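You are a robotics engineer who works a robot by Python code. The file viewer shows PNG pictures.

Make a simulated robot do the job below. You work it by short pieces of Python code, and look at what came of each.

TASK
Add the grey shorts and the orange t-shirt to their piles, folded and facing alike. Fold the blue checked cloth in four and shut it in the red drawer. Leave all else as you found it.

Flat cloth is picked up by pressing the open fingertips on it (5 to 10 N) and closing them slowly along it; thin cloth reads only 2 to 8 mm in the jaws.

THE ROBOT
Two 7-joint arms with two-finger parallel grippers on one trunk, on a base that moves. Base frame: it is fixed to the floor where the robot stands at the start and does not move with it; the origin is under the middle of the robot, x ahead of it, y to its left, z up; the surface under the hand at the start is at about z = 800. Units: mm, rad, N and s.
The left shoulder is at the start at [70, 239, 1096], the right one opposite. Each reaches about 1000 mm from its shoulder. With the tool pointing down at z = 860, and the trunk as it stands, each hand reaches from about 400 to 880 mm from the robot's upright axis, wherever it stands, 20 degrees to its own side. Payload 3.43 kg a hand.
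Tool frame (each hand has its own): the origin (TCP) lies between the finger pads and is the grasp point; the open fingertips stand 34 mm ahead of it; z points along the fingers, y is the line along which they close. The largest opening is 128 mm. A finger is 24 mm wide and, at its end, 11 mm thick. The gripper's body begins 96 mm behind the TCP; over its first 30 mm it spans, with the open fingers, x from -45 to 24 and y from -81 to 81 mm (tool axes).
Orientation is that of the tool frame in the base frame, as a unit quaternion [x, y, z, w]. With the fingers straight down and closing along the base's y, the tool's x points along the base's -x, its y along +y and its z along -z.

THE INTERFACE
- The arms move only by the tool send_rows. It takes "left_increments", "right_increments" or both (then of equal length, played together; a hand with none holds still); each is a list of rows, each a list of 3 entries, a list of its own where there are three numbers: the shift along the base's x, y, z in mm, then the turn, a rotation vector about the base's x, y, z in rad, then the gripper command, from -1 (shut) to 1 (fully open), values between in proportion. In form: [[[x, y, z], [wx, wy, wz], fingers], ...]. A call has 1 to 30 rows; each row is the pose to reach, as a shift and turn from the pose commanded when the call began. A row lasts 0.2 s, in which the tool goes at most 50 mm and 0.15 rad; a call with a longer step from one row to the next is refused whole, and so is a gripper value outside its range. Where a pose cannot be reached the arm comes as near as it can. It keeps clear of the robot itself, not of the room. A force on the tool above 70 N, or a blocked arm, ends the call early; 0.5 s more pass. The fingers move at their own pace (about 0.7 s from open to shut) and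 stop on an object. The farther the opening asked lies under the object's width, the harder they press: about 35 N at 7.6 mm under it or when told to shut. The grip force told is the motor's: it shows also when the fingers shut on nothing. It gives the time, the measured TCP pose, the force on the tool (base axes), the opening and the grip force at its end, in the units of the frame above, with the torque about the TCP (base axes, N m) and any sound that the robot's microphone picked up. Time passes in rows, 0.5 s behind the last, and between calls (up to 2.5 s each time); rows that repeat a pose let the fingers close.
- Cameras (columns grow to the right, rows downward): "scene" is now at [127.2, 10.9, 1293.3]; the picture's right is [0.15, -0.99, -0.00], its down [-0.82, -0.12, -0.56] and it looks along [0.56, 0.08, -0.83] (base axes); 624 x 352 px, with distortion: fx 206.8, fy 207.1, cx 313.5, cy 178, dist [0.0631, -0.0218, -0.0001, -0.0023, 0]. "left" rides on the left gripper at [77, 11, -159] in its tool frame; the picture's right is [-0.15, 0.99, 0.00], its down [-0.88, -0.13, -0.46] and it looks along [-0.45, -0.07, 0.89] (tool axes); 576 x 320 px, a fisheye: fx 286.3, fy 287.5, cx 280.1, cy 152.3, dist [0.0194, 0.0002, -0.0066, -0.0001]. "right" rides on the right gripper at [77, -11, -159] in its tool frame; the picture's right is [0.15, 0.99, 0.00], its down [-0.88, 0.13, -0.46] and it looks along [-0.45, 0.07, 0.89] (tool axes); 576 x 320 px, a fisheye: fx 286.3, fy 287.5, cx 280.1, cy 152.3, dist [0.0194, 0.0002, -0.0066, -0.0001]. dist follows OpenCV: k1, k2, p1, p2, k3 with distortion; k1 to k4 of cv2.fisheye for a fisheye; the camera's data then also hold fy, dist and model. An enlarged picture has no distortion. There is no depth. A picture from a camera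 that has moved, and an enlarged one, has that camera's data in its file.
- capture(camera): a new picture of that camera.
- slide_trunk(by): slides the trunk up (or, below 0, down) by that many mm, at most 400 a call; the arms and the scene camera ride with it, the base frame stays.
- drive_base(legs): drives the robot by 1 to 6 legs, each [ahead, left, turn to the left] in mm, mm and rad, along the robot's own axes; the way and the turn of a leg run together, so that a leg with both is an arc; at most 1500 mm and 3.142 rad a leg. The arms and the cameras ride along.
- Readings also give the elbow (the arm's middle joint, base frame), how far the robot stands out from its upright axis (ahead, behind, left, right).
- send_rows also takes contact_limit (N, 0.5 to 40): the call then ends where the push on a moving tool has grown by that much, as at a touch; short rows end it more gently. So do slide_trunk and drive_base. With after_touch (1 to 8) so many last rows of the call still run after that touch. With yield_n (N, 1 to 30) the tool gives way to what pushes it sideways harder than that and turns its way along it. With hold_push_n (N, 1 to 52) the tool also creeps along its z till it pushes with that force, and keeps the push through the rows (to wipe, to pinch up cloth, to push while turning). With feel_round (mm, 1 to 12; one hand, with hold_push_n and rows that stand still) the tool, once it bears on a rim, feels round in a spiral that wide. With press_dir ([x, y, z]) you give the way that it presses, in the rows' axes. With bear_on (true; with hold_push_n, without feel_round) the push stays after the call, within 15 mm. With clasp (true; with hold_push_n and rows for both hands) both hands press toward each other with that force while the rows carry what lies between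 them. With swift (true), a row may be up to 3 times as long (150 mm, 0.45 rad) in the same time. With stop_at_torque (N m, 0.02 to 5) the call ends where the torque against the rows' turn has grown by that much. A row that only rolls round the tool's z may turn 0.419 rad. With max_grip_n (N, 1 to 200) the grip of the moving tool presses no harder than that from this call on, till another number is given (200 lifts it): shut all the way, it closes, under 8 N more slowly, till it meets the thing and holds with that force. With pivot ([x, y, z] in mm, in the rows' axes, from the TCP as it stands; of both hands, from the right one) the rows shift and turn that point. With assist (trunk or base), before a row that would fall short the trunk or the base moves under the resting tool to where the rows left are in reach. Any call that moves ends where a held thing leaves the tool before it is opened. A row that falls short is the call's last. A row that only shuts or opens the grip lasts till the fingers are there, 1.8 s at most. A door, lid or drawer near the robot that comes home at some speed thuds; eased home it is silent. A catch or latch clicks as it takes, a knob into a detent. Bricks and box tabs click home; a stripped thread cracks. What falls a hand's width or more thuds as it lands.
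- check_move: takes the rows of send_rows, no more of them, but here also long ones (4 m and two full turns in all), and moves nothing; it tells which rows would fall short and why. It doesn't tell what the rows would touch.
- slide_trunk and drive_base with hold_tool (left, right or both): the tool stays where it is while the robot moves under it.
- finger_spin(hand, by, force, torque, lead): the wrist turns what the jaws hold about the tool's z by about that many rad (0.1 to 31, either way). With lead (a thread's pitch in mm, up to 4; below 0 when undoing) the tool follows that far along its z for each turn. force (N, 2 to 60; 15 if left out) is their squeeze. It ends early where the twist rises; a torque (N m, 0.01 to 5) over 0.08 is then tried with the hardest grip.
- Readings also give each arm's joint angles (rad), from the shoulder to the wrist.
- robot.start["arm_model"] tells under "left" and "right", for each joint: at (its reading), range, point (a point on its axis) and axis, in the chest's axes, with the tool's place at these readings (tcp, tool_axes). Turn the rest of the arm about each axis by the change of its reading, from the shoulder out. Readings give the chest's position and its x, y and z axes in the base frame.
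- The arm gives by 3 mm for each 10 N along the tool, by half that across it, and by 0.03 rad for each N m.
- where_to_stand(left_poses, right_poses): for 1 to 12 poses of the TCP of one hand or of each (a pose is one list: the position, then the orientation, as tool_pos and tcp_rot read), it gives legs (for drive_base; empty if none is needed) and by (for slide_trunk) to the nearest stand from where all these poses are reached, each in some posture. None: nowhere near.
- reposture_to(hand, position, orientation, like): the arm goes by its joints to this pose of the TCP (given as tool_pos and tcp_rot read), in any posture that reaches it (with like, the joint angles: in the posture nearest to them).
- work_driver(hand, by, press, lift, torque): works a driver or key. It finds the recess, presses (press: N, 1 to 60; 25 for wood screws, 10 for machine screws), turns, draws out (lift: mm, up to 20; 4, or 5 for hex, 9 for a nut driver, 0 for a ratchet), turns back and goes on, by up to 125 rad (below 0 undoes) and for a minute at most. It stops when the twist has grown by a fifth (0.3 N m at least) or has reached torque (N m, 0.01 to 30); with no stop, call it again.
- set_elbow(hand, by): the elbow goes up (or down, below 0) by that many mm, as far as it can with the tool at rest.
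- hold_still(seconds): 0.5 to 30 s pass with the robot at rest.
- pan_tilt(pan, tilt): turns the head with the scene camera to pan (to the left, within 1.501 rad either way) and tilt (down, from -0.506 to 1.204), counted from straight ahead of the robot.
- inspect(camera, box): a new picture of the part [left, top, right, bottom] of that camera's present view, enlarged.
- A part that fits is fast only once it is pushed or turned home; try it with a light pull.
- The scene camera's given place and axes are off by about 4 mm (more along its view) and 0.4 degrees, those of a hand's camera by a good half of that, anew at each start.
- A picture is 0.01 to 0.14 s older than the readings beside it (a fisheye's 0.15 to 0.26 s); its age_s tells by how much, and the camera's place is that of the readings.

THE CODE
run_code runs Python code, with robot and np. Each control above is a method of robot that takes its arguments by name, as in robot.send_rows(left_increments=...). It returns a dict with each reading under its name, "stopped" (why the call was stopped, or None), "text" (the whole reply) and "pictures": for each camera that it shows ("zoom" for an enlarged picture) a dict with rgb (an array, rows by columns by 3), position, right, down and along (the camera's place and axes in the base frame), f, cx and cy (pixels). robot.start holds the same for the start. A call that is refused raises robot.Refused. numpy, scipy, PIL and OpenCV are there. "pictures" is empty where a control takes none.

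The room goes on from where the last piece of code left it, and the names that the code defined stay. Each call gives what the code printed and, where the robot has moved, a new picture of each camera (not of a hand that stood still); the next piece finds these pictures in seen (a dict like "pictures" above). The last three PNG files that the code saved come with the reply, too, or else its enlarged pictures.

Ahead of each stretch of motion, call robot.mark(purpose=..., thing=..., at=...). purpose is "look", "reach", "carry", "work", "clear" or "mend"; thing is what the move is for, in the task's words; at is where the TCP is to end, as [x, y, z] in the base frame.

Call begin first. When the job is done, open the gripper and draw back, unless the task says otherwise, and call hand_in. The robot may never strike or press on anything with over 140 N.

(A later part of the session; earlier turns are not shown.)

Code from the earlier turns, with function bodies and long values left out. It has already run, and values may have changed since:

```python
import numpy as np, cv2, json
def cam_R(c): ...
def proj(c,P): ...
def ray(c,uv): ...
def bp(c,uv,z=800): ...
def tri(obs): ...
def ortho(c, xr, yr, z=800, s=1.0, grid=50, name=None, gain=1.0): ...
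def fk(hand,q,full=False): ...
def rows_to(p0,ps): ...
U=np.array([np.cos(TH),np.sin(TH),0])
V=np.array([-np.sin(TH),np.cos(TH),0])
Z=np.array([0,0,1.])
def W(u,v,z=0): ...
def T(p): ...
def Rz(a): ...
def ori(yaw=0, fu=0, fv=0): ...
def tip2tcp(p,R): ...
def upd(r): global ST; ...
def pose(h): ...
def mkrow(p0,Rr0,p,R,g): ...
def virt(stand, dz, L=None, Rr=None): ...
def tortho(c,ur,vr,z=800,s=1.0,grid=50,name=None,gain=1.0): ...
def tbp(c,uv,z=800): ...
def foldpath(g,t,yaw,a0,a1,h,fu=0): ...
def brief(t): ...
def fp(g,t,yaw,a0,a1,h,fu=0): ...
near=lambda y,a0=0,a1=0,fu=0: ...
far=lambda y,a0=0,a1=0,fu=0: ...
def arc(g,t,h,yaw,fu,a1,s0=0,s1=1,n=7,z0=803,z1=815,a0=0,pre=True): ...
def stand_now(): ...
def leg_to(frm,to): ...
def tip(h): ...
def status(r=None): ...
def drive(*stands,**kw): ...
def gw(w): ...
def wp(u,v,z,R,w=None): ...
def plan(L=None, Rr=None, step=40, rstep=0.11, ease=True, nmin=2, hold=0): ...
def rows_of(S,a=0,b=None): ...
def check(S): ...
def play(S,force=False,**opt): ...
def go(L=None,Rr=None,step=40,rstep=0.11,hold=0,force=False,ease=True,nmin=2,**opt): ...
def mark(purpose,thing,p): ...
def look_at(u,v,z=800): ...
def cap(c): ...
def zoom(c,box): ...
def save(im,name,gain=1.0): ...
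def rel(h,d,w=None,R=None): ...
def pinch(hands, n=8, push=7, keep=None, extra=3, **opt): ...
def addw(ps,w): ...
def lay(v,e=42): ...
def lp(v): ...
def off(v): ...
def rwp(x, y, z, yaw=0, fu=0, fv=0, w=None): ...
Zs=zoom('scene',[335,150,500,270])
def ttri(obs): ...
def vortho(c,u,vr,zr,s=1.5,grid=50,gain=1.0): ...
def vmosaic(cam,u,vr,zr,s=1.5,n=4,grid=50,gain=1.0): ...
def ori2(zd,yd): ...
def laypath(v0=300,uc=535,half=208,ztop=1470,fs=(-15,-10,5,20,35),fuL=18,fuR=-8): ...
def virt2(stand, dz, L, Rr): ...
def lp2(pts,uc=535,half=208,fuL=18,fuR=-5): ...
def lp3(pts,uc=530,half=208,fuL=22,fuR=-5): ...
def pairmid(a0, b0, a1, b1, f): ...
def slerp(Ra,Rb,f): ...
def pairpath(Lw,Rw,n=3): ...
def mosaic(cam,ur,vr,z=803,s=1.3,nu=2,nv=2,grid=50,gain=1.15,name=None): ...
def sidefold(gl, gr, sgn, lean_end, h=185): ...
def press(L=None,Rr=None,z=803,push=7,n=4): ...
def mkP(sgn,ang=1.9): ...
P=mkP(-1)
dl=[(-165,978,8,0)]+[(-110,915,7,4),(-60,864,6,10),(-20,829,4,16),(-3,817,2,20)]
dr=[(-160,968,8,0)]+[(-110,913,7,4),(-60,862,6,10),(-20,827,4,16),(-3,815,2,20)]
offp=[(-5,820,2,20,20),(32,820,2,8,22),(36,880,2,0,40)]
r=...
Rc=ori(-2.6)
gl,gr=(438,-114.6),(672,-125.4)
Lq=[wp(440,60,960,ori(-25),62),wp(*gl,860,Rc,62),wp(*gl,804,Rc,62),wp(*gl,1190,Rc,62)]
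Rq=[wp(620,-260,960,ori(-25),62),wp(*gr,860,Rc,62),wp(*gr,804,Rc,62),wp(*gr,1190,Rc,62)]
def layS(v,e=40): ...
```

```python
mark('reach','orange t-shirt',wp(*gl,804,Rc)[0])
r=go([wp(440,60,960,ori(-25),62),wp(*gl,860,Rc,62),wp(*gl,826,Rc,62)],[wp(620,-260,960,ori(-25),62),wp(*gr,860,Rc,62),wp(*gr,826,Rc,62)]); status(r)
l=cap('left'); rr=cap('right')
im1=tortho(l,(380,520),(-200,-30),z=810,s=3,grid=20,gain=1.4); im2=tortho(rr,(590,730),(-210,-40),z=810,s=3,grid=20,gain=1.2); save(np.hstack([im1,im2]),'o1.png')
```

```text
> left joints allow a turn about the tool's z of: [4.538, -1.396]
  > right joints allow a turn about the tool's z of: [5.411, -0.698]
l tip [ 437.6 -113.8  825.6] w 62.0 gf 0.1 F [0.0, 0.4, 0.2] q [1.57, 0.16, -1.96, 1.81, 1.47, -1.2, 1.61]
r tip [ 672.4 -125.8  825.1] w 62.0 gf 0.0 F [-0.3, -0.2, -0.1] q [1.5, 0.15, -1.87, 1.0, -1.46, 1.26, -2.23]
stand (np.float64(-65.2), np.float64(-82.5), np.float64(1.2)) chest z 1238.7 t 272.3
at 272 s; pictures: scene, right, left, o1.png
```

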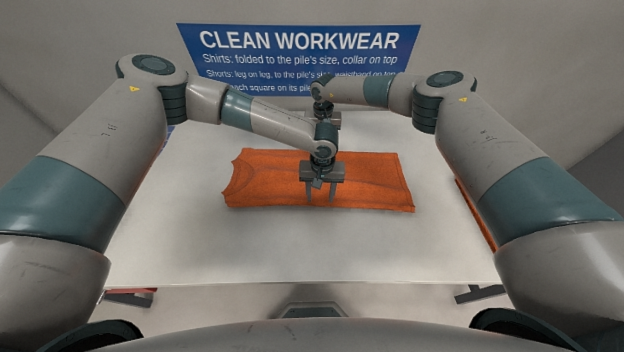

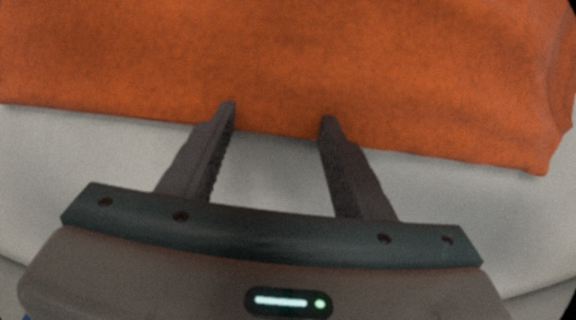

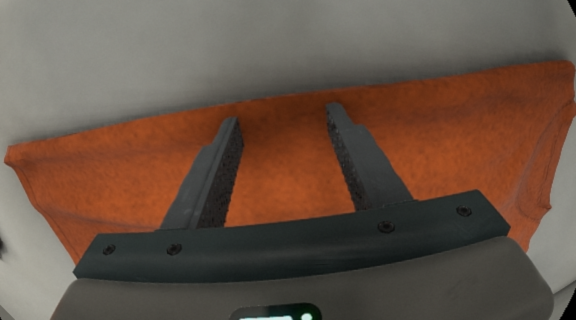

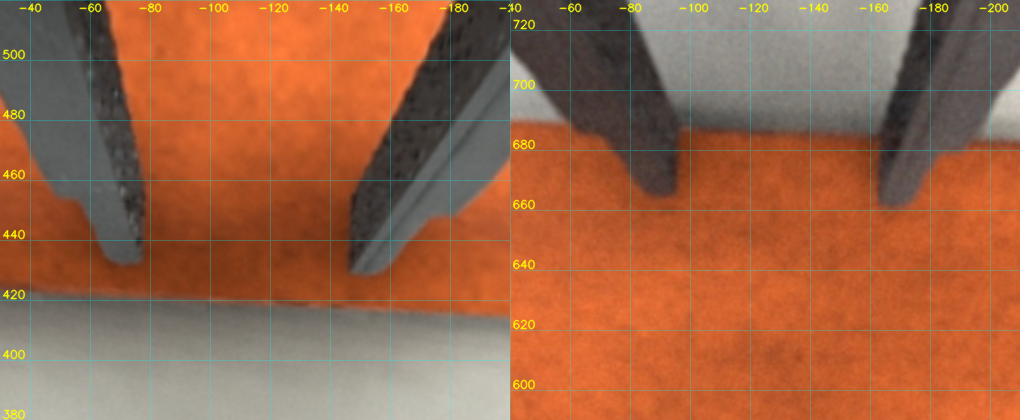

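```python
gl,gr=(438,-114.6),(668,-125.2)
S={'left':[wp(*gl,z,Rc,62) for z in(816,809,806,805,804.5,804.5,804.5)],'right':[wp(*gr,z,Rc,62) for z in(816,809,806,805,804.5,804.5,804.5)]}
r=play(S,hold_push_n=8); status(r)
r=pinch(['left','right'],n=8,push=8,extra=2); status(r)
mark('carry','orange t-shirt',W(250,-650,852))
r=go([wp(*gl,830,Rc,0),wp(436,-114.6,900,Rc,0),wp(436,-114.6,1195,Rc,0)],[wp(*gr,830,Rc,0),wp(670,-125.2,900,Rc,0),wp(670,-125.2,1195,Rc,0)],step=28,hold=1); status(r)
```

```text
> left joints allow a turn about the tool's z of: [4.538, -1.396]
  > right joints allow a turn about the tool's z of: [5.236, -0.698]
l tip [ 437.5 -115.5  804.3] w 62.0 gf 0.1 F [0.2, 1.9, 9.0] q [1.53, 0.15, -1.97, 1.78, 1.44, -1.18, 1.6]
r tip [ 668.1 -124.7  803.8] w 62.0 gf 0.2 F [-0.6, -2.1, 10.5] q [1.46, 0.14, -1.88, 0.98, -1.48, 1.24, -2.23]
stand (np.float64(-65.2), np.float64(-82.5), np.float64(1.2)) chest z 1238.6 t 274.1
  > left joints allow a turn about the tool's z of: [4.538, -1.396]
  > right joints allow a turn about the tool's z of: [5.236, -0.698]
l tip [ 437.5 -115.5  804.4] w 7.8 gf 6.5 F [-0.2, 0.4, 8.7] q [1.52, 0.16, -1.97, 1.79, 1.42, -1.18, 1.61]
r tip [ 668.5 -124.8  804.1] w 7.4 gf 11.3 F [1.3, -1.5, 8.2] q [1.46, 0.14, -1.88, 0.99, -1.48, 1.24, -2.23]
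stand (np.float64(-65.1), np.float64(-82.6), np.float64(1.2)) chest z 1238.8 t 281.4
  > left joints allow a turn about the tool's z of: [4.538, -2.094]
  > right joints allow a turn about the tool's z of: [5.585, -0.698]
l tip [ 436.5 -114.5 1191.4] w 7.8 gf 5.2 F [0.2, 0.4, -0.8] q [2.05, 0.21, -1.56, 1.71, 2.05, -1.61, 1.45]
r tip [ 669.6 -125.2 1191.1] w 7.1 gf 10.1 F [-0.2, -0.2, -1.4] q [1.95, 0.12, -1.69, 0.87, -1.23, 1.75, -2.32]
stand (np.float64(-65.1), np.float64(-82.5), np.float64(1.2)) chest z 1239.1 t 285.8
at 286 s; pictures: scene, right, left
```

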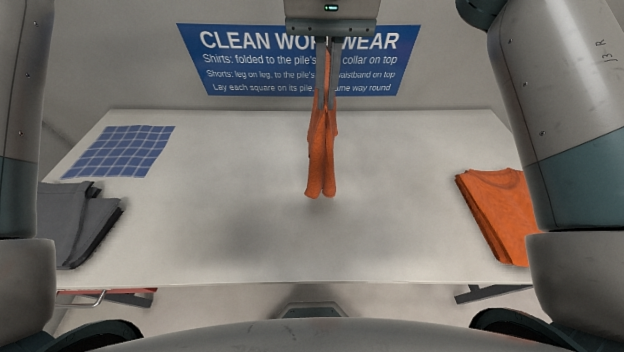

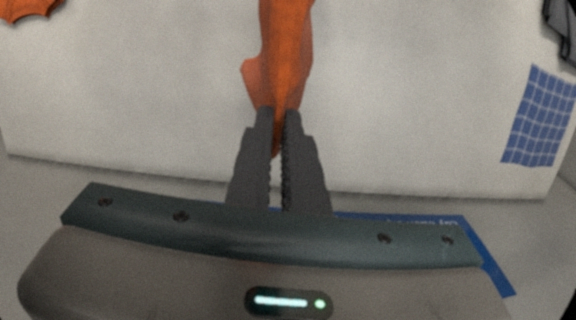

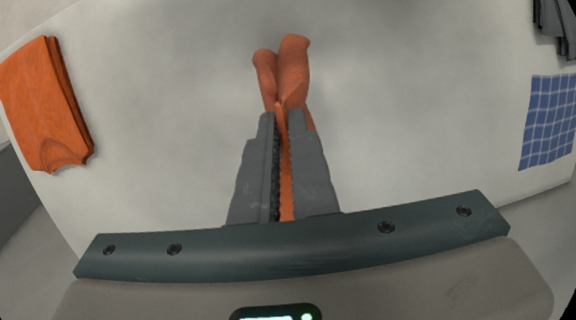

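```python
r=drive((-285,-760,0)); status(r)
r=look_at(400,-767,850)
c=cap('scene')
Lw=wp(575,-651,1200,ori(-90,22),0); Rw=wp(575,-883,1200,ori(-90,22),0)
A,B=pairpath(Lw,Rw,n=4)
S=plan(A,B,step=22,rstep=0.08,hold=3); print(check(S))
r=play(S); status(r)
save(zoom('scene',[230,70,400,280]),'z1.png',1.15)
im=mosaic('scene',(160,620),(-980,-560),z=834,s=1.6,nu=1,nv=1,name='o1.png')
```

```text
l tip [ 218.4 -795.9 1191.5] w 7.8 gf 5.5 F [-0.2, 0.0, -1.0] q [2.05, 0.21, -1.56, 1.71, 2.05, -1.61, 1.45]
r tip [ 450.7 -813.8 1191.1] w 7.1 gf 10.2 F [-0.2, -0.2, -1.0] q [1.95, 0.12, -1.69, 0.87, -1.23, 1.75, -2.32]
stand (np.float64(-288.1), np.float64(-757.1), np.float64(-0.11)) chest z 1239.1 t 291.1
OK
  > left joints allow a turn about the tool's z of: [1.92, -3.84]
  > right joints allow a turn about the tool's z of: [4.014, -1.92]
l tip [ 574.6 -652.  1200.4] w 7.4 gf 5.3 F [-0.7, 0.5, -0.2] q [1.89, 0.19, -1.6, 0.85, 1.54, -1.49, -0.9]
r tip [ 574.7 -884.2 1200.3] w 7.1 gf 9.8 F [0.4, -0.5, -1.0] q [1.97, 0.2, -1.81, 0.86, -1.41, 1.4, -0.94]
stand (np.float64(-288.1), np.float64(-757.1), np.float64(0.0)) chest z 1238.4 t 299.1
at 300 s; pictures: scene, right, left, z1.png, o1.png
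```

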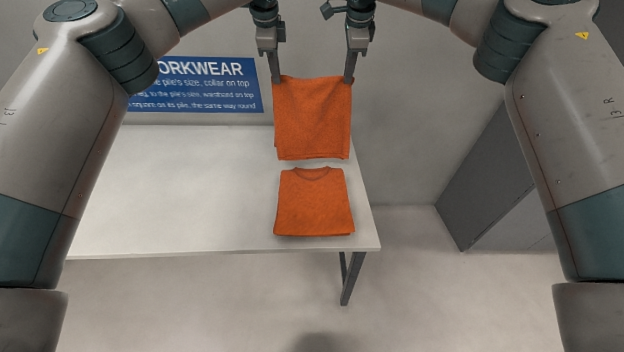

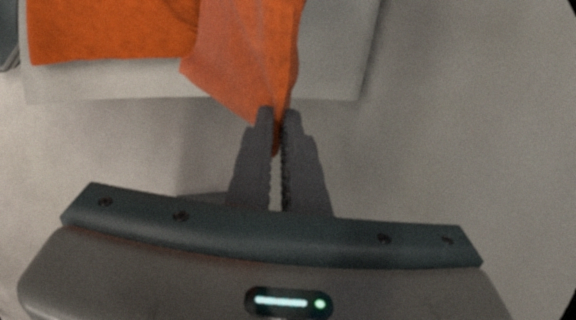

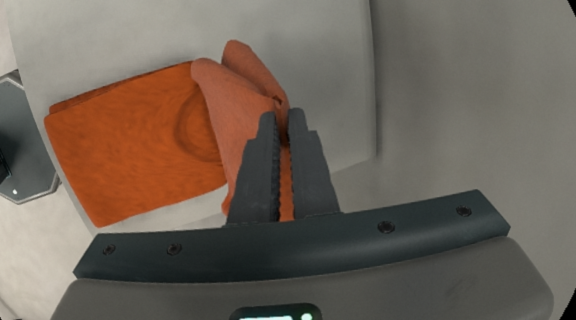

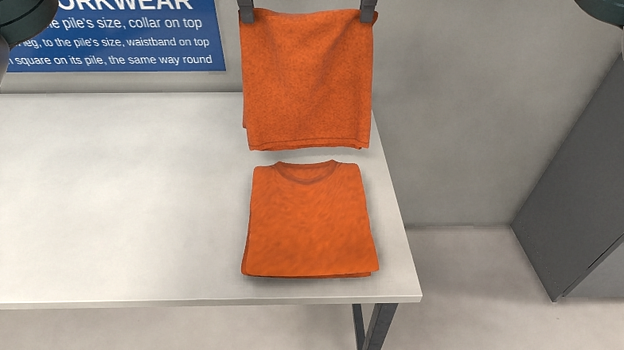

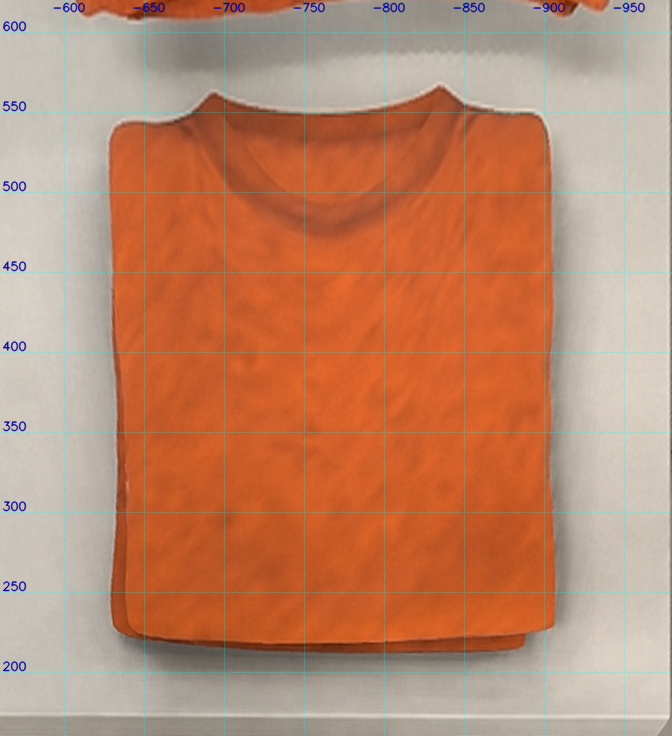

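```python
def lpS(v): return [wp(632,v,1160,ori(-90,32),0),wp(630,v,1122,ori(-90,33),0),wp(560,v,1098,ori(-90,33),0),wp(480,v,1040,ori(-90,33),0)]
S=plan(lpS(-652),lpS(-884),step=16); print(check(S))
r=play(S); status(r)
save(zoom('scene',[250,100,380,250]),'z1.png',1.15)
c=zoom('left',[120,10,400,230]); d=zoom('right',[120,0,420,200]); save(np.hstack([c['rgb'],d['rgb']]),'z2.png',1.15)
```

```text
OK
  > left joints allow a turn about the tool's z of: [2.793, -4.014]
  > right joints allow a turn about the tool's z of: [4.014, -2.793]
l tip [ 479.7 -651.2 1039.6] w 7.4 gf 5.1 F [-0.8, 1.4, 0.9] q [1.75, 0.48, -1.75, 1.71, 1.15, -1.28, -0.25]
r tip [ 479.7 -883.6 1039.7] w 7.1 gf 10.0 F [0.9, -1.5, -0.3] q [1.93, 0.46, -2.02, 1.71, -1.87, 1.06, -0.2]
stand (np.float64(-288.1), np.float64(-757.1), np.float64(0.0)) chest z 1238.9 t 304.4
at 305 s; pictures: scene, right, left, z1.png, z2.png
```

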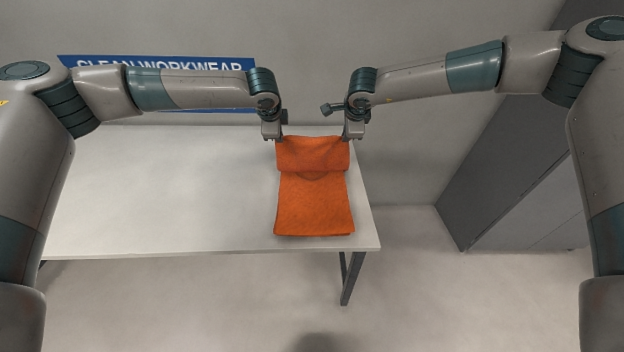

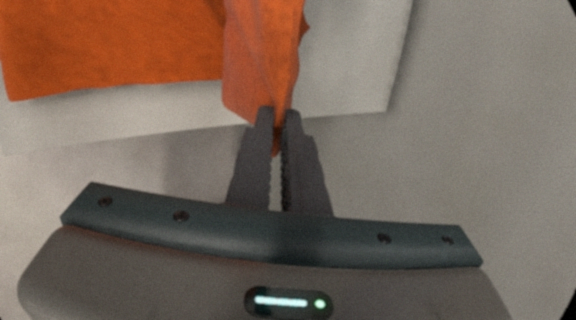

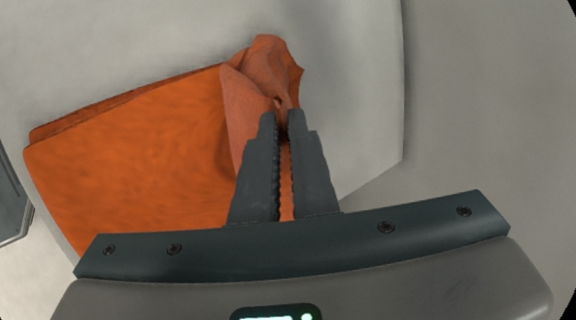

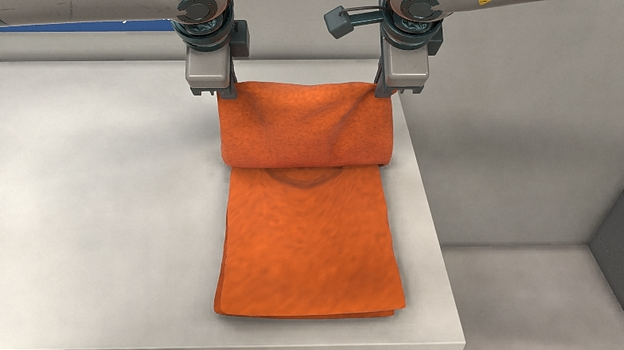

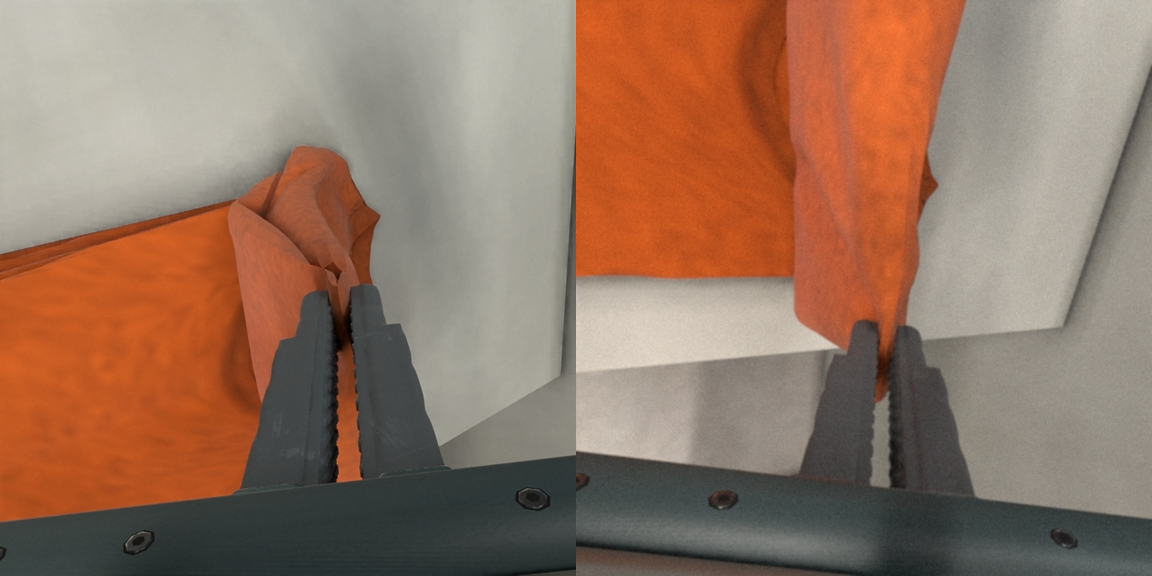

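```python
def lpS(v): return [wp(395,v,972,ori(-90,35),0),wp(305,v,895,ori(-90,38),0),wp(268,v,864,ori(-90,40),0)]
r=go(lpS(-652),lpS(-884),step=20); status(r)
save(zoom('scene',[250,140,380,260]),'z1.png',1.15)
im=mosaic('scene',(160,640),(-980,-560),z=850,s=1.6,nu=1,nv=1,name='o1.png')
```

```text
> left joints allow a turn about the tool's z of: [4.014, -4.363]
  > right joints allow a turn about the tool's z of: [3.142, -3.84]
l tip [ 267.8 -651.9  863.9] w 7.4 gf 5.4 F [-0.1, 1.7, 1.7] q [1.43, 0.51, -1.98, 2.34, 0.48, -1.6, 0.42]
r tip [ 268.5 -883.9  864.2] w 7.1 gf 9.4 F [2.2, -1.9, 0.1] q [1.61, 0.48, -2.2, 2.35, -2.66, 1.46, 0.58]
stand (np.float64(-288.1), np.float64(-757.1), np.float64(0.0)) chest z 1236.4 t 309.4
at 310 s; pictures: scene, right, left, z1.png, o1.png
```

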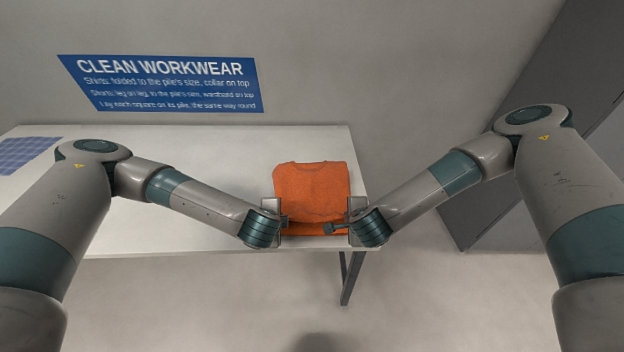

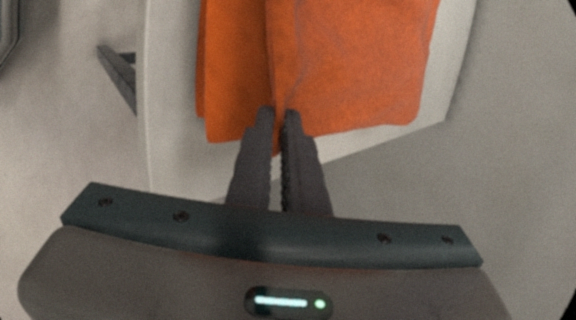

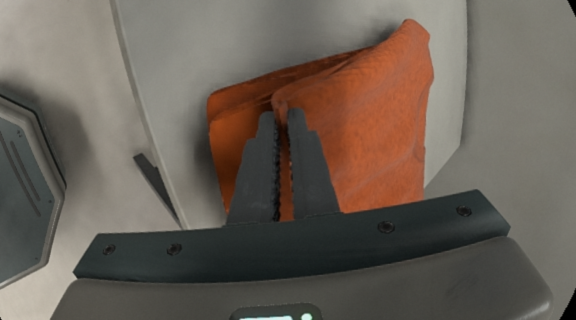

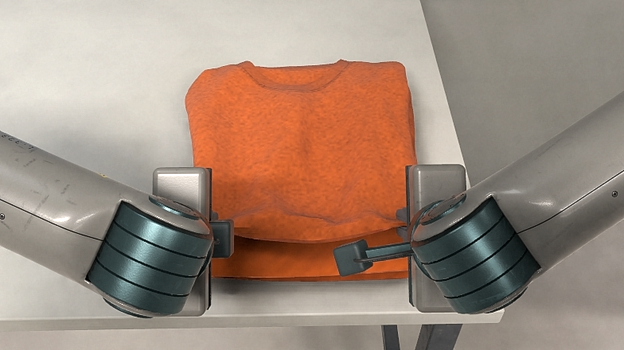

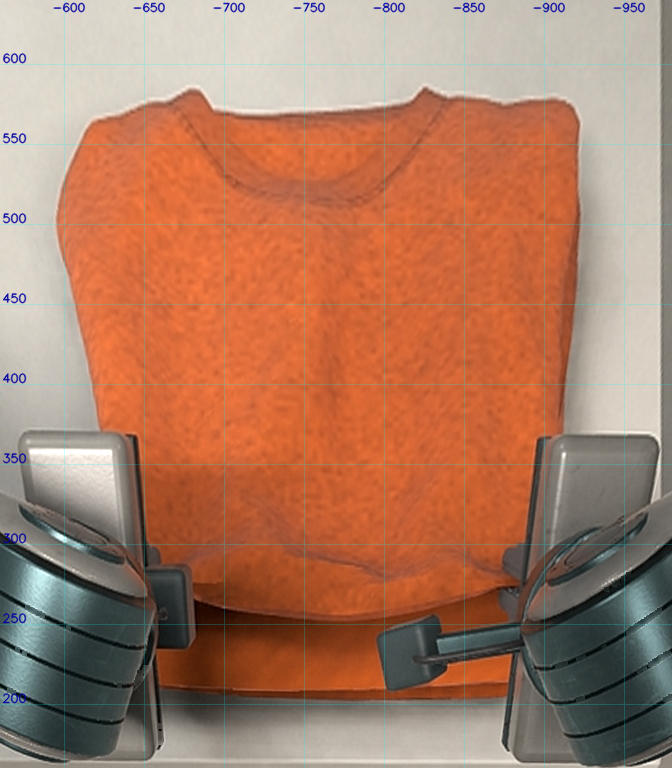

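```python
Rl=ori(-90,40)
r=go([wp(244,-651,854,Rl,0)],[wp(244,-886,854,Rl,0)],step=12)
mark('clear','orange t-shirt',W(215,-651,930))
r=go([wp(252,-651,861,Rl,28)],[wp(252,-886,861,Rl,28)],hold=1)
def off(v,dv): return [wp(220,v,878,ori(-90,37),30),wp(210,v,930,ori(-90,26),40),wp(300,v+dv,1020,ori(-90,15),50)]
r=go(off(-651,110),off(-886,-110),step=26); status(r)
save(zoom('scene',[250,140,380,260]),'z1.png',1.15)
im=mosaic('scene',(160,640),(-980,-560),z=848,s=1.6,nu=1,nv=1,name='o1.png')
```

```text
> left joints allow a turn about the tool's z of: [2.618, -3.316]
  > right joints allow a turn about the tool's z of: [3.316, -2.618]
l tip [ 300.2 -540.7 1019.9] w 48.7 gf 0.0 F [-0.7, 0.7, 0.2] q [1.74, 0.83, -1.66, 2.11, 1.43, -1.46, -0.27]
r tip [ 300.7 -996.2 1020.5] w 49.9 gf 0.1 F [0.5, -0.9, 0.0] q [2.01, 0.81, -2.03, 2.1, -1.63, 1.22, -0.31]
stand (np.float64(-288.1), np.float64(-757.1), np.float64(0.0)) chest z 1239.3 t 315.2
at 315 s; pictures: scene, right, left, z1.png, o1.png
```

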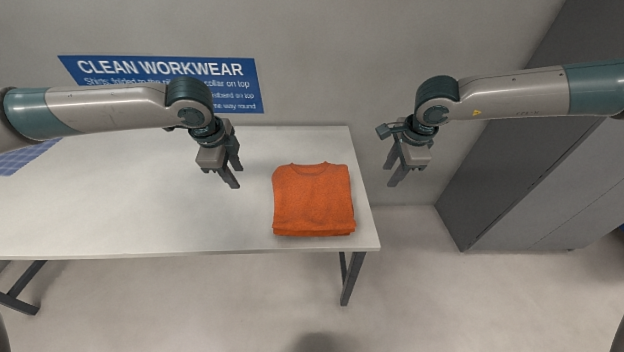

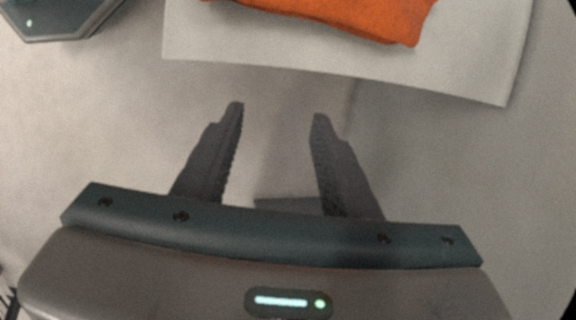

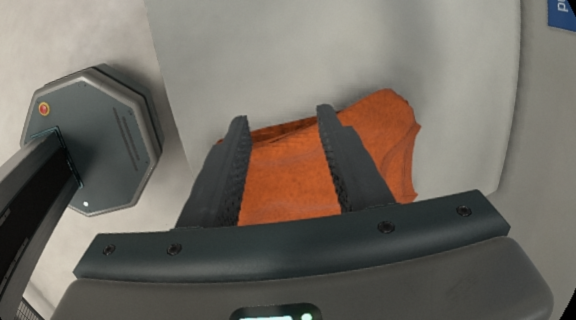

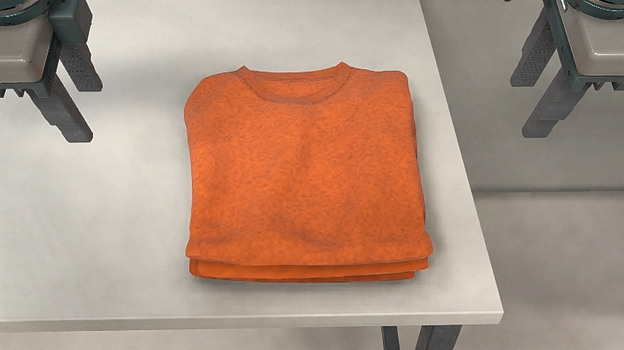

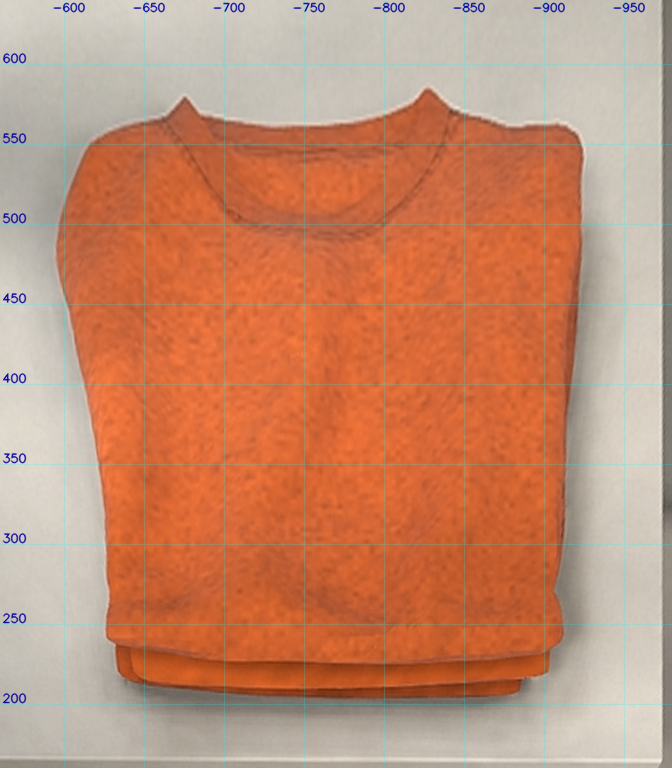

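```python
Zl1=zoom('left',[320,70,440,200]); Zl2=zoom('left',[200,90,360,200]); save(np.hstack([Zl2['rgb'],Zl1['rgb']]),'z1.png',1.35)
Zr1=zoom('right',[190,0,450,70]); Zr2=zoom('right',[340,0,450,70]); save(np.hstack([Zr1['rgb'],Zr2['rgb']]),'z2.png',1.15)
Zs1=zoom('scene',[262,150,322,200]); Zs2=zoom('scene',[310,150,370,200]); save(np.vstack([Zs1['rgb'],Zs2['rgb']]),'z3.png',1.1)
```

```text
at 315 s; pictures: z1.png, z2.png, z3.png
```

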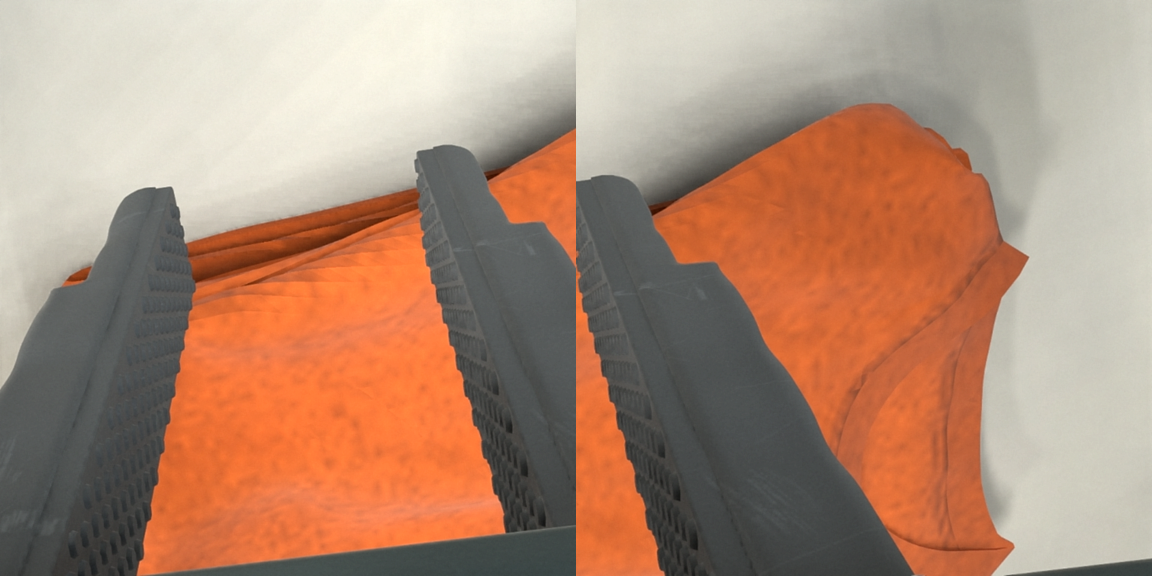

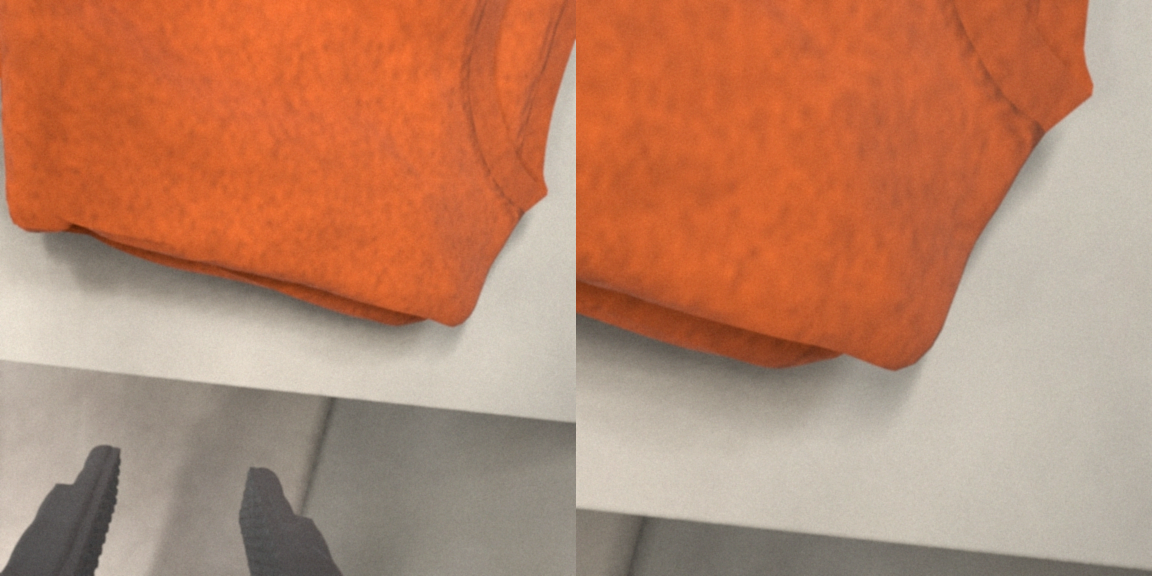

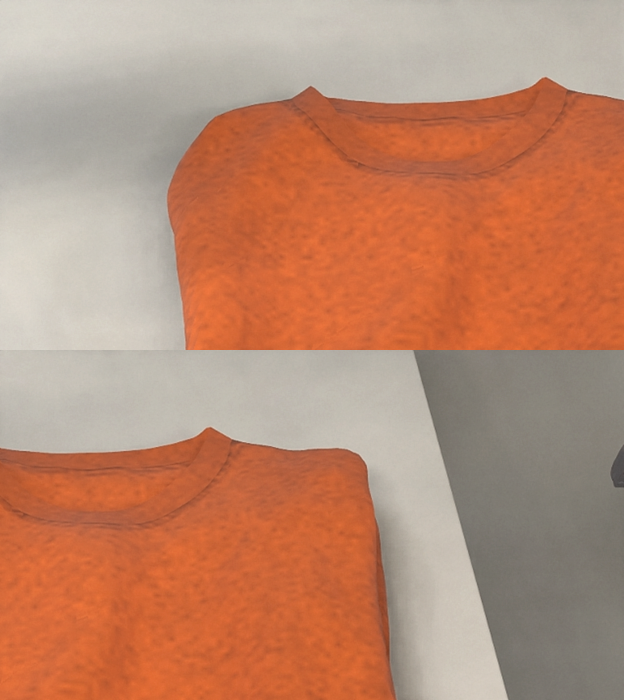

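```python
print('L bulge',ttri([(Zl1,(294,103)),(Zs1,(167,200))]))
print('L corner',ttri([(Zl1,(400,175)),(Zs1,(230,113))]))
print('L collar tip',ttri([(Zl1,(452,258)),(Zs1,(311,87))]))
print('R collar tip',ttri([(Zl1,(437,547)),(Zs1,(546,77)),(Zr2,(516,95))]))
print('R corner',ttri([(Zr2,(335,367)),(Zs2,(361,104))]))
print('R lower',ttri([(Zr2,(205,367)),(Zs2,(381,185))]))
for c in(Zl1,Zr1,Zs1): print(T(c['position']))
```

```text
L bulge (array([ 514.4, -592. ,  825. ]), [11.7, 11.7])
L corner (array([ 554.4, -627. ,  850.8]), [2.8, 2.8])
L collar tip (array([ 591.8, -675.3,  840.1]), [2.8, 2.8])
R collar tip (array([ 599.3, -830.7,  838.1]), [4.7, 1.9, 3.1])
R corner (array([ 553.7, -923.3,  848.5]), [1.3, 1.3])
R lower (array([ 525.7, -933.9,  807.7]), [2.9, 2.9])
[ 260.5 -463.4 1210.1]
[ 238.6 -921.4 1204.6]
[-145.9 -757.6 1452.8]
at 315 s; pictures: none, as the robot has not moved
```

```python
mark('mend','orange t-shirt',W(485,-640,846))
r=drive((-190,-760,0)); status(r)
RtL=ori(-90,0,-62); RtR=ori(-90,0,42)
S=plan([wp(470,-530,930,ori(-90,3,-40),50),wp(485,-555,840,RtL,50)],[wp(470,-985,930,ori(-90,3,28),56),wp(485,-958,842,RtR,56)],step=32)
print(check(S)); r=play(S); status(r)
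Zl1=zoom('left',[130,20,450,220]); Zr1=zoom('right',[130,20,450,220]); save(np.hstack([Zl1['rgb'],Zr1['rgb']]),'z1.png',1.25)
c=cap('scene'); uv=proj(c,np.array([W(600,-540,850),W(380,-980,830)])); Zs1=zoom('scene',[*uv[0],*uv[1]]); save(Zs1,'z2.png',1.1)
```

```text
l tip [ 398.8 -544.3 1018.5] w 48.7 gf 0.0 F [-0.1, 0.5, 0.6] q [1.74, 0.82, -1.67, 2.11, 1.43, -1.46, -0.27]
r tip [ 399.2 -999.3 1018.7] w 49.9 gf 0.0 F [0.7, -0.8, -0.3] q [2.01, 0.81, -2.03, 2.1, -1.63, 1.22, -0.31]
stand (np.float64(-186.4), np.float64(-760.8), np.float64(-0.23)) chest z 1239.2 t 316.9
OK
  > left joints allow a turn about the tool's z of: [1.396, -4.887]
  > right joints allow a turn about the tool's z of: [4.887, -1.745]
l tip [ 483.5 -554.9  841.4] w 48.7 gf 0.0 F [0.0, 1.3, 2.5] q [1.01, 0.79, -1.3, 1.13, 2.43, -1.14, -1.69]
r tip [ 483.5 -957.6  842.8] w 56.1 gf 0.1 F [-1.0, 0.1, 0.6] q [1.34, 0.78, -1.71, 1.33, -0.9, 0.94, -1.38]
stand (np.float64(-186.5), np.float64(-760.8), np.float64(-0.23)) chest z 1239.2 t 320.2
at 320 s; pictures: scene, right, left, z1.png, z2.png
```

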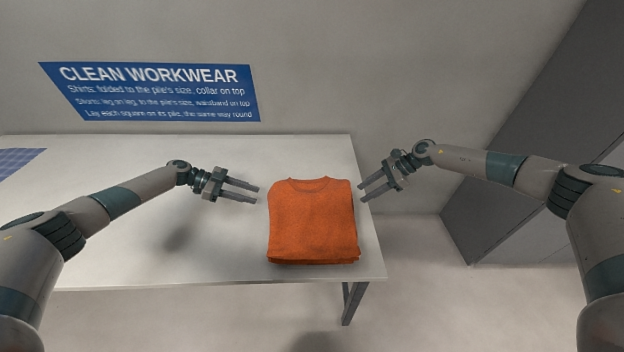

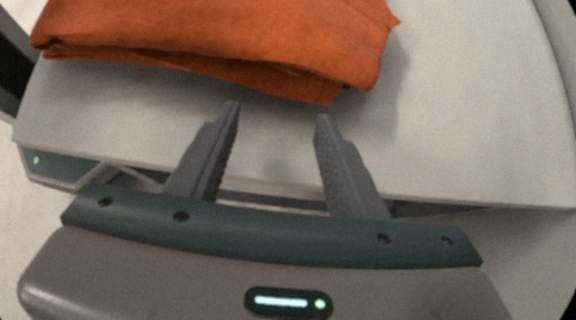

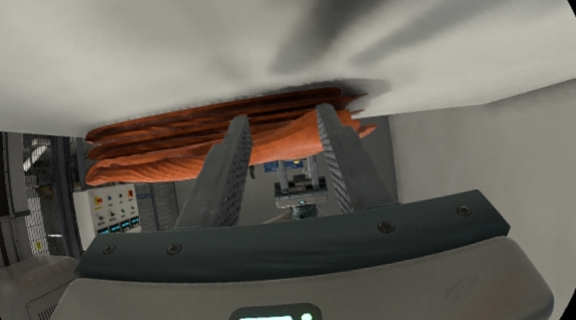

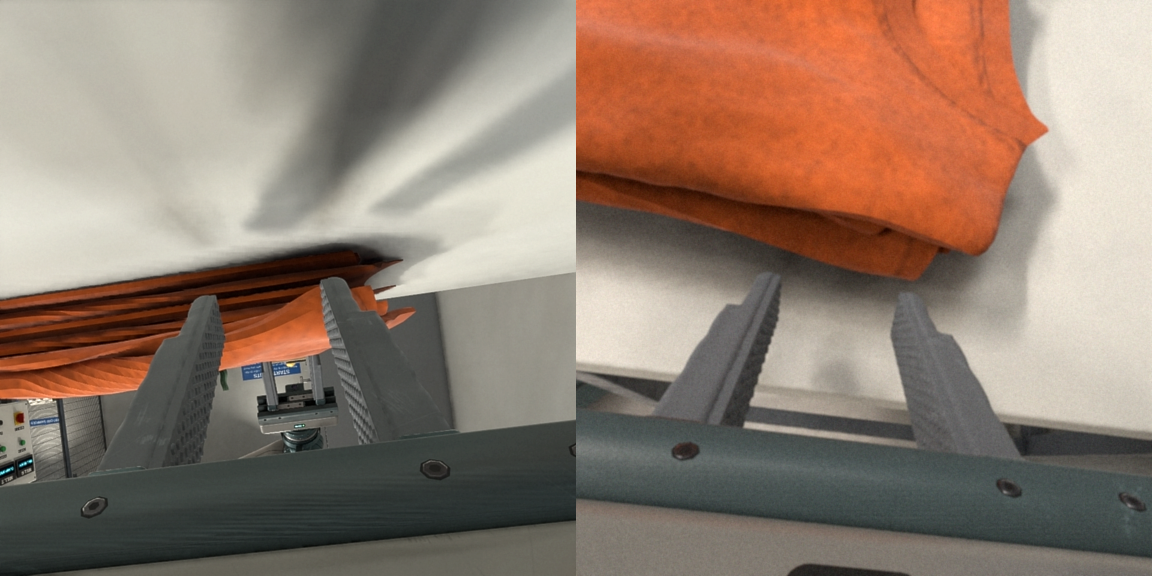

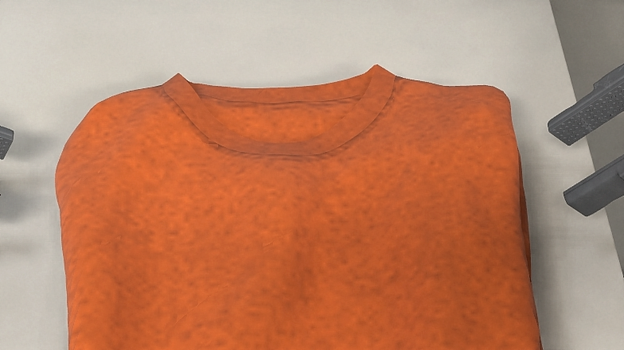

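```python
def sortho(c,v,ur,zr,s=3,gain=1.3,grid=20,flip=False):
    zs=np.arange(zr[1],zr[0],-1/s); us=np.arange(ur[0],ur[1],1/s)
    Zg,Ug=np.meshgrid(zs,us,indexing='ij'); Pp=Ug[...,None]*U+v*V+Zg[...,None]*Z
    uv=proj(c,Pp).astype(np.float32); im=cv2.remap(np.ascontiguousarray(c['rgb']),uv[...,0],uv[...,1],cv2.INTER_CUBIC)
    im=np.clip(im*float(gain),0,255).astype(np.uint8)
    for z in range(int(zr[0]),int(zr[1]),grid): y=int((zr[1]-z)*s); cv2.line(im,(0,y),(im.shape[1],y),(0,200,200),1); cv2.putText(im,str(z),(2,y-2),0,0.4,(0,0,200),1,cv2.LINE_AA)
    for u in range(int(ur[0]),int(ur[1]),50): x=int((u-ur[0])*s); cv2.line(im,(x,0),(x,8),(0,200,200),1); cv2.putText(im,str(u),(x-12,20),0,0.4,(0,0,200),1,cv2.LINE_AA)
    return im
print(T(Zl1['position']),T(Zr1['position']))
Zl2=zoom('left',[75,70,390,195]); Zl3=zoom('left',[235,70,390,175])
save(np.vstack([sortho(Zl2,-625,(200,600),(780,900)),sortho(Zl3,-600,(200,600),(780,900))]),'o1.png')
Zr2=zoom('right',[200,20,400,125]); save(Zr2,'z1.png',1.25)
print('hem corner R',ttri([(Zr1,(918-576,279)),(Zs1,(526,200))]))
```

```text
[ 493.6 -347.5  864.5] [  471.6 -1030.9  1037.7]
hem corner R (array([ 515.8, -927.3,  793.4]), [19.6, 19.6])
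at 320 s; pictures: o1.png, z1.png
```

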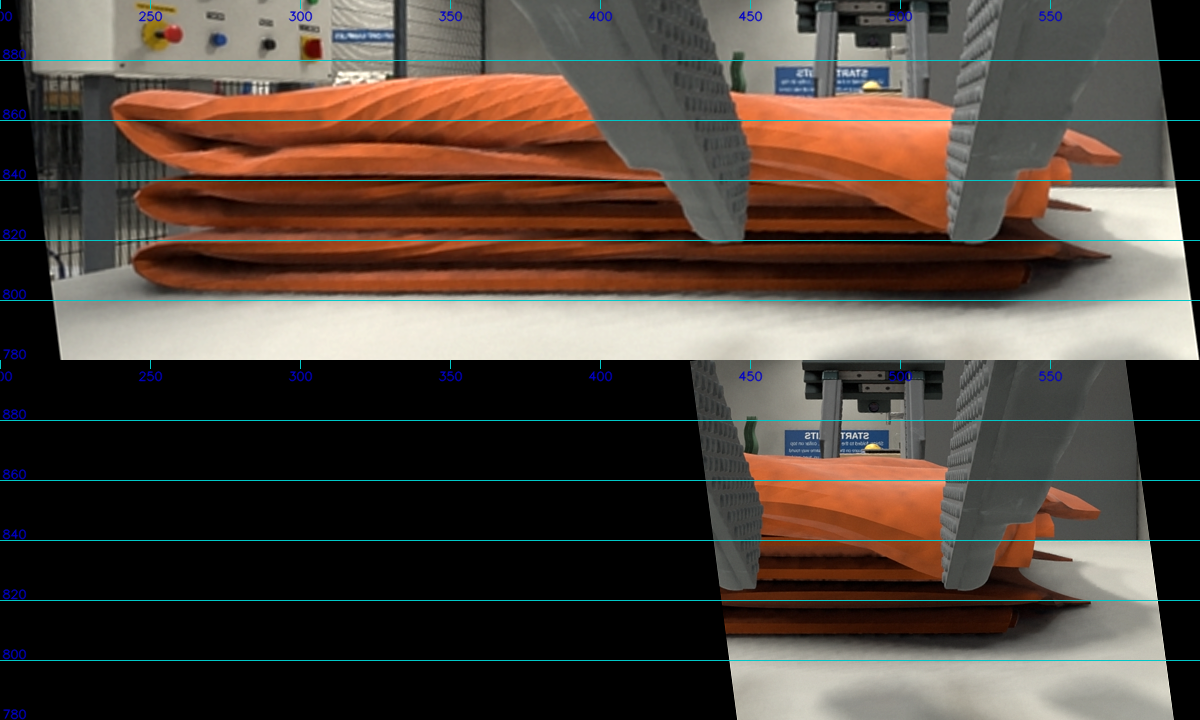

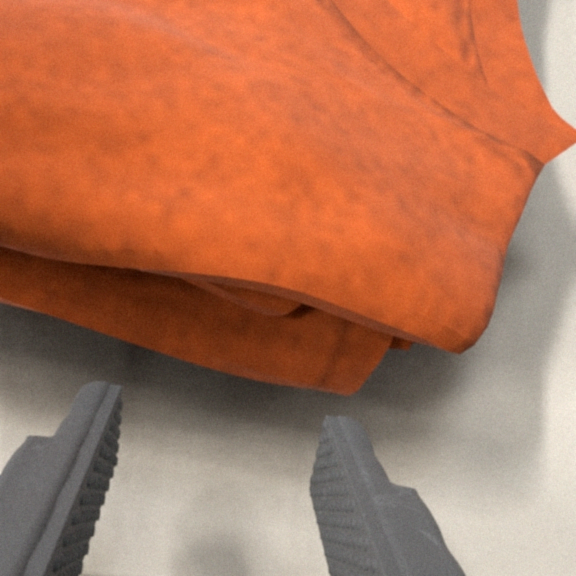

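```python
RtR=ori(-90,0,66)
r=go([wp(492,-585,840,RtL,50)],[wp(480,-945,837,RtR,56)],step=20)
r=go([wp(492,-612,843,RtL,50),wp(492,-628,853,RtL,50),wp(492,-645,856,RtL,50)],[wp(480,-920,840,RtR,56),wp(480,-905,852,RtR,56),wp(480,-890,856,RtR,56)],step=7,contact_limit=6); status(r)
c=cap('scene'); uv=proj(c,np.array([W(620,-540,850),W(300,-980,830)])); save(zoom('scene',[*uv[0],*uv[1]]),'z2.png',1.1)
```

```text
> left joints allow a turn about the tool's z of: [1.571, -4.712]
  > right joints allow a turn about the tool's z of: [5.236, -1.396]
l tip [ 491.6 -644.3  856.1] w 48.7 gf 0.0 F [0.0, 2.6, 2.7] q [1.05, 0.7, -1.33, 1.22, 2.37, -1.01, -1.55]
r tip [ 480.  -890.4  856.3] w 55.8 gf 0.0 F [-2.0, -0.1, 1.8] q [1.09, 0.73, -1.48, 1.22, -0.55, 0.98, -1.71]
stand (np.float64(-186.5), np.float64(-760.8), np.float64(-0.23)) chest z 1239.3 t 325.3
at 326 s; pictures: scene, right, left, z2.png
```

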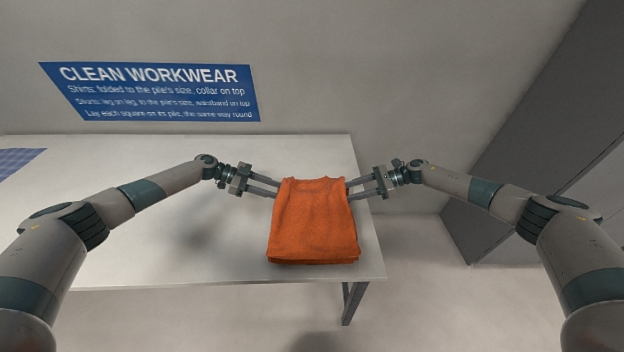

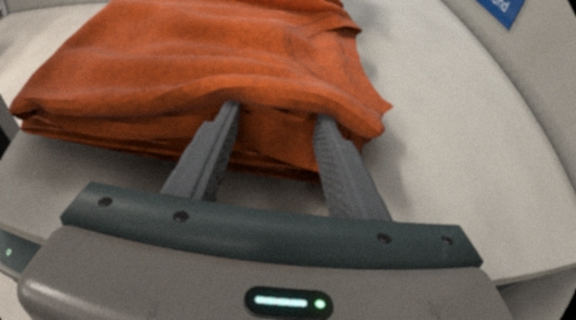

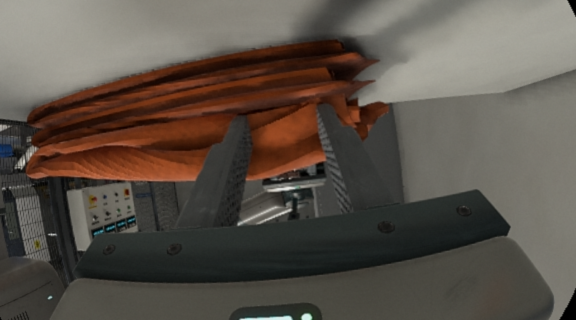

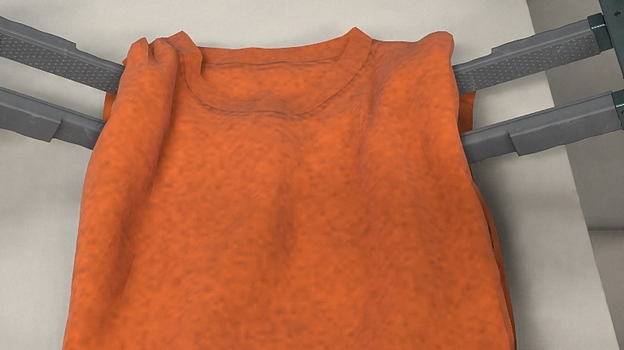

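```python
mark('clear','orange t-shirt',W(485,-560,900))
r=go([wp(492,-600,862,RtL,50),wp(488,-560,885,ori(-90,0,-55),50)],[wp(480,-935,862,RtR,56),wp(480,-965,885,ori(-90,0,55),56)],step=12); status(r)
c=cap('scene'); uv=proj(c,np.array([W(620,-540,850),W(200,-980,830)])); save(zoom('scene',[uv[0,0]-15,uv[0,1],*uv[1]]),'z2.png',1.1)
im=mosaic('scene',(160,640),(-980,-560),z=858,s=1.6,nu=1,nv=1,name='o1.png')
```

```text
> left joints allow a turn about the tool's z of: [1.571, -4.712]
  > right joints allow a turn about the tool's z of: [5.061, -1.571]
l tip [ 488.3 -561.1  885.6] w 48.7 gf 0.0 F [0.2, 1.4, 1.8] q [1.14, 0.84, -1.36, 1.28, 2.3, -1.08, -1.48]
r tip [ 480.5 -965.   884.6] w 56.1 gf 0.1 F [-1.7, 1.1, 0.0] q [1.26, 0.84, -1.58, 1.28, -0.69, 1.03, -1.56]
stand (np.float64(-186.5), np.float64(-760.8), np.float64(-0.23)) chest z 1240.2 t 328.1
at 328 s; pictures: scene, right, left, z2.png, o1.png
```

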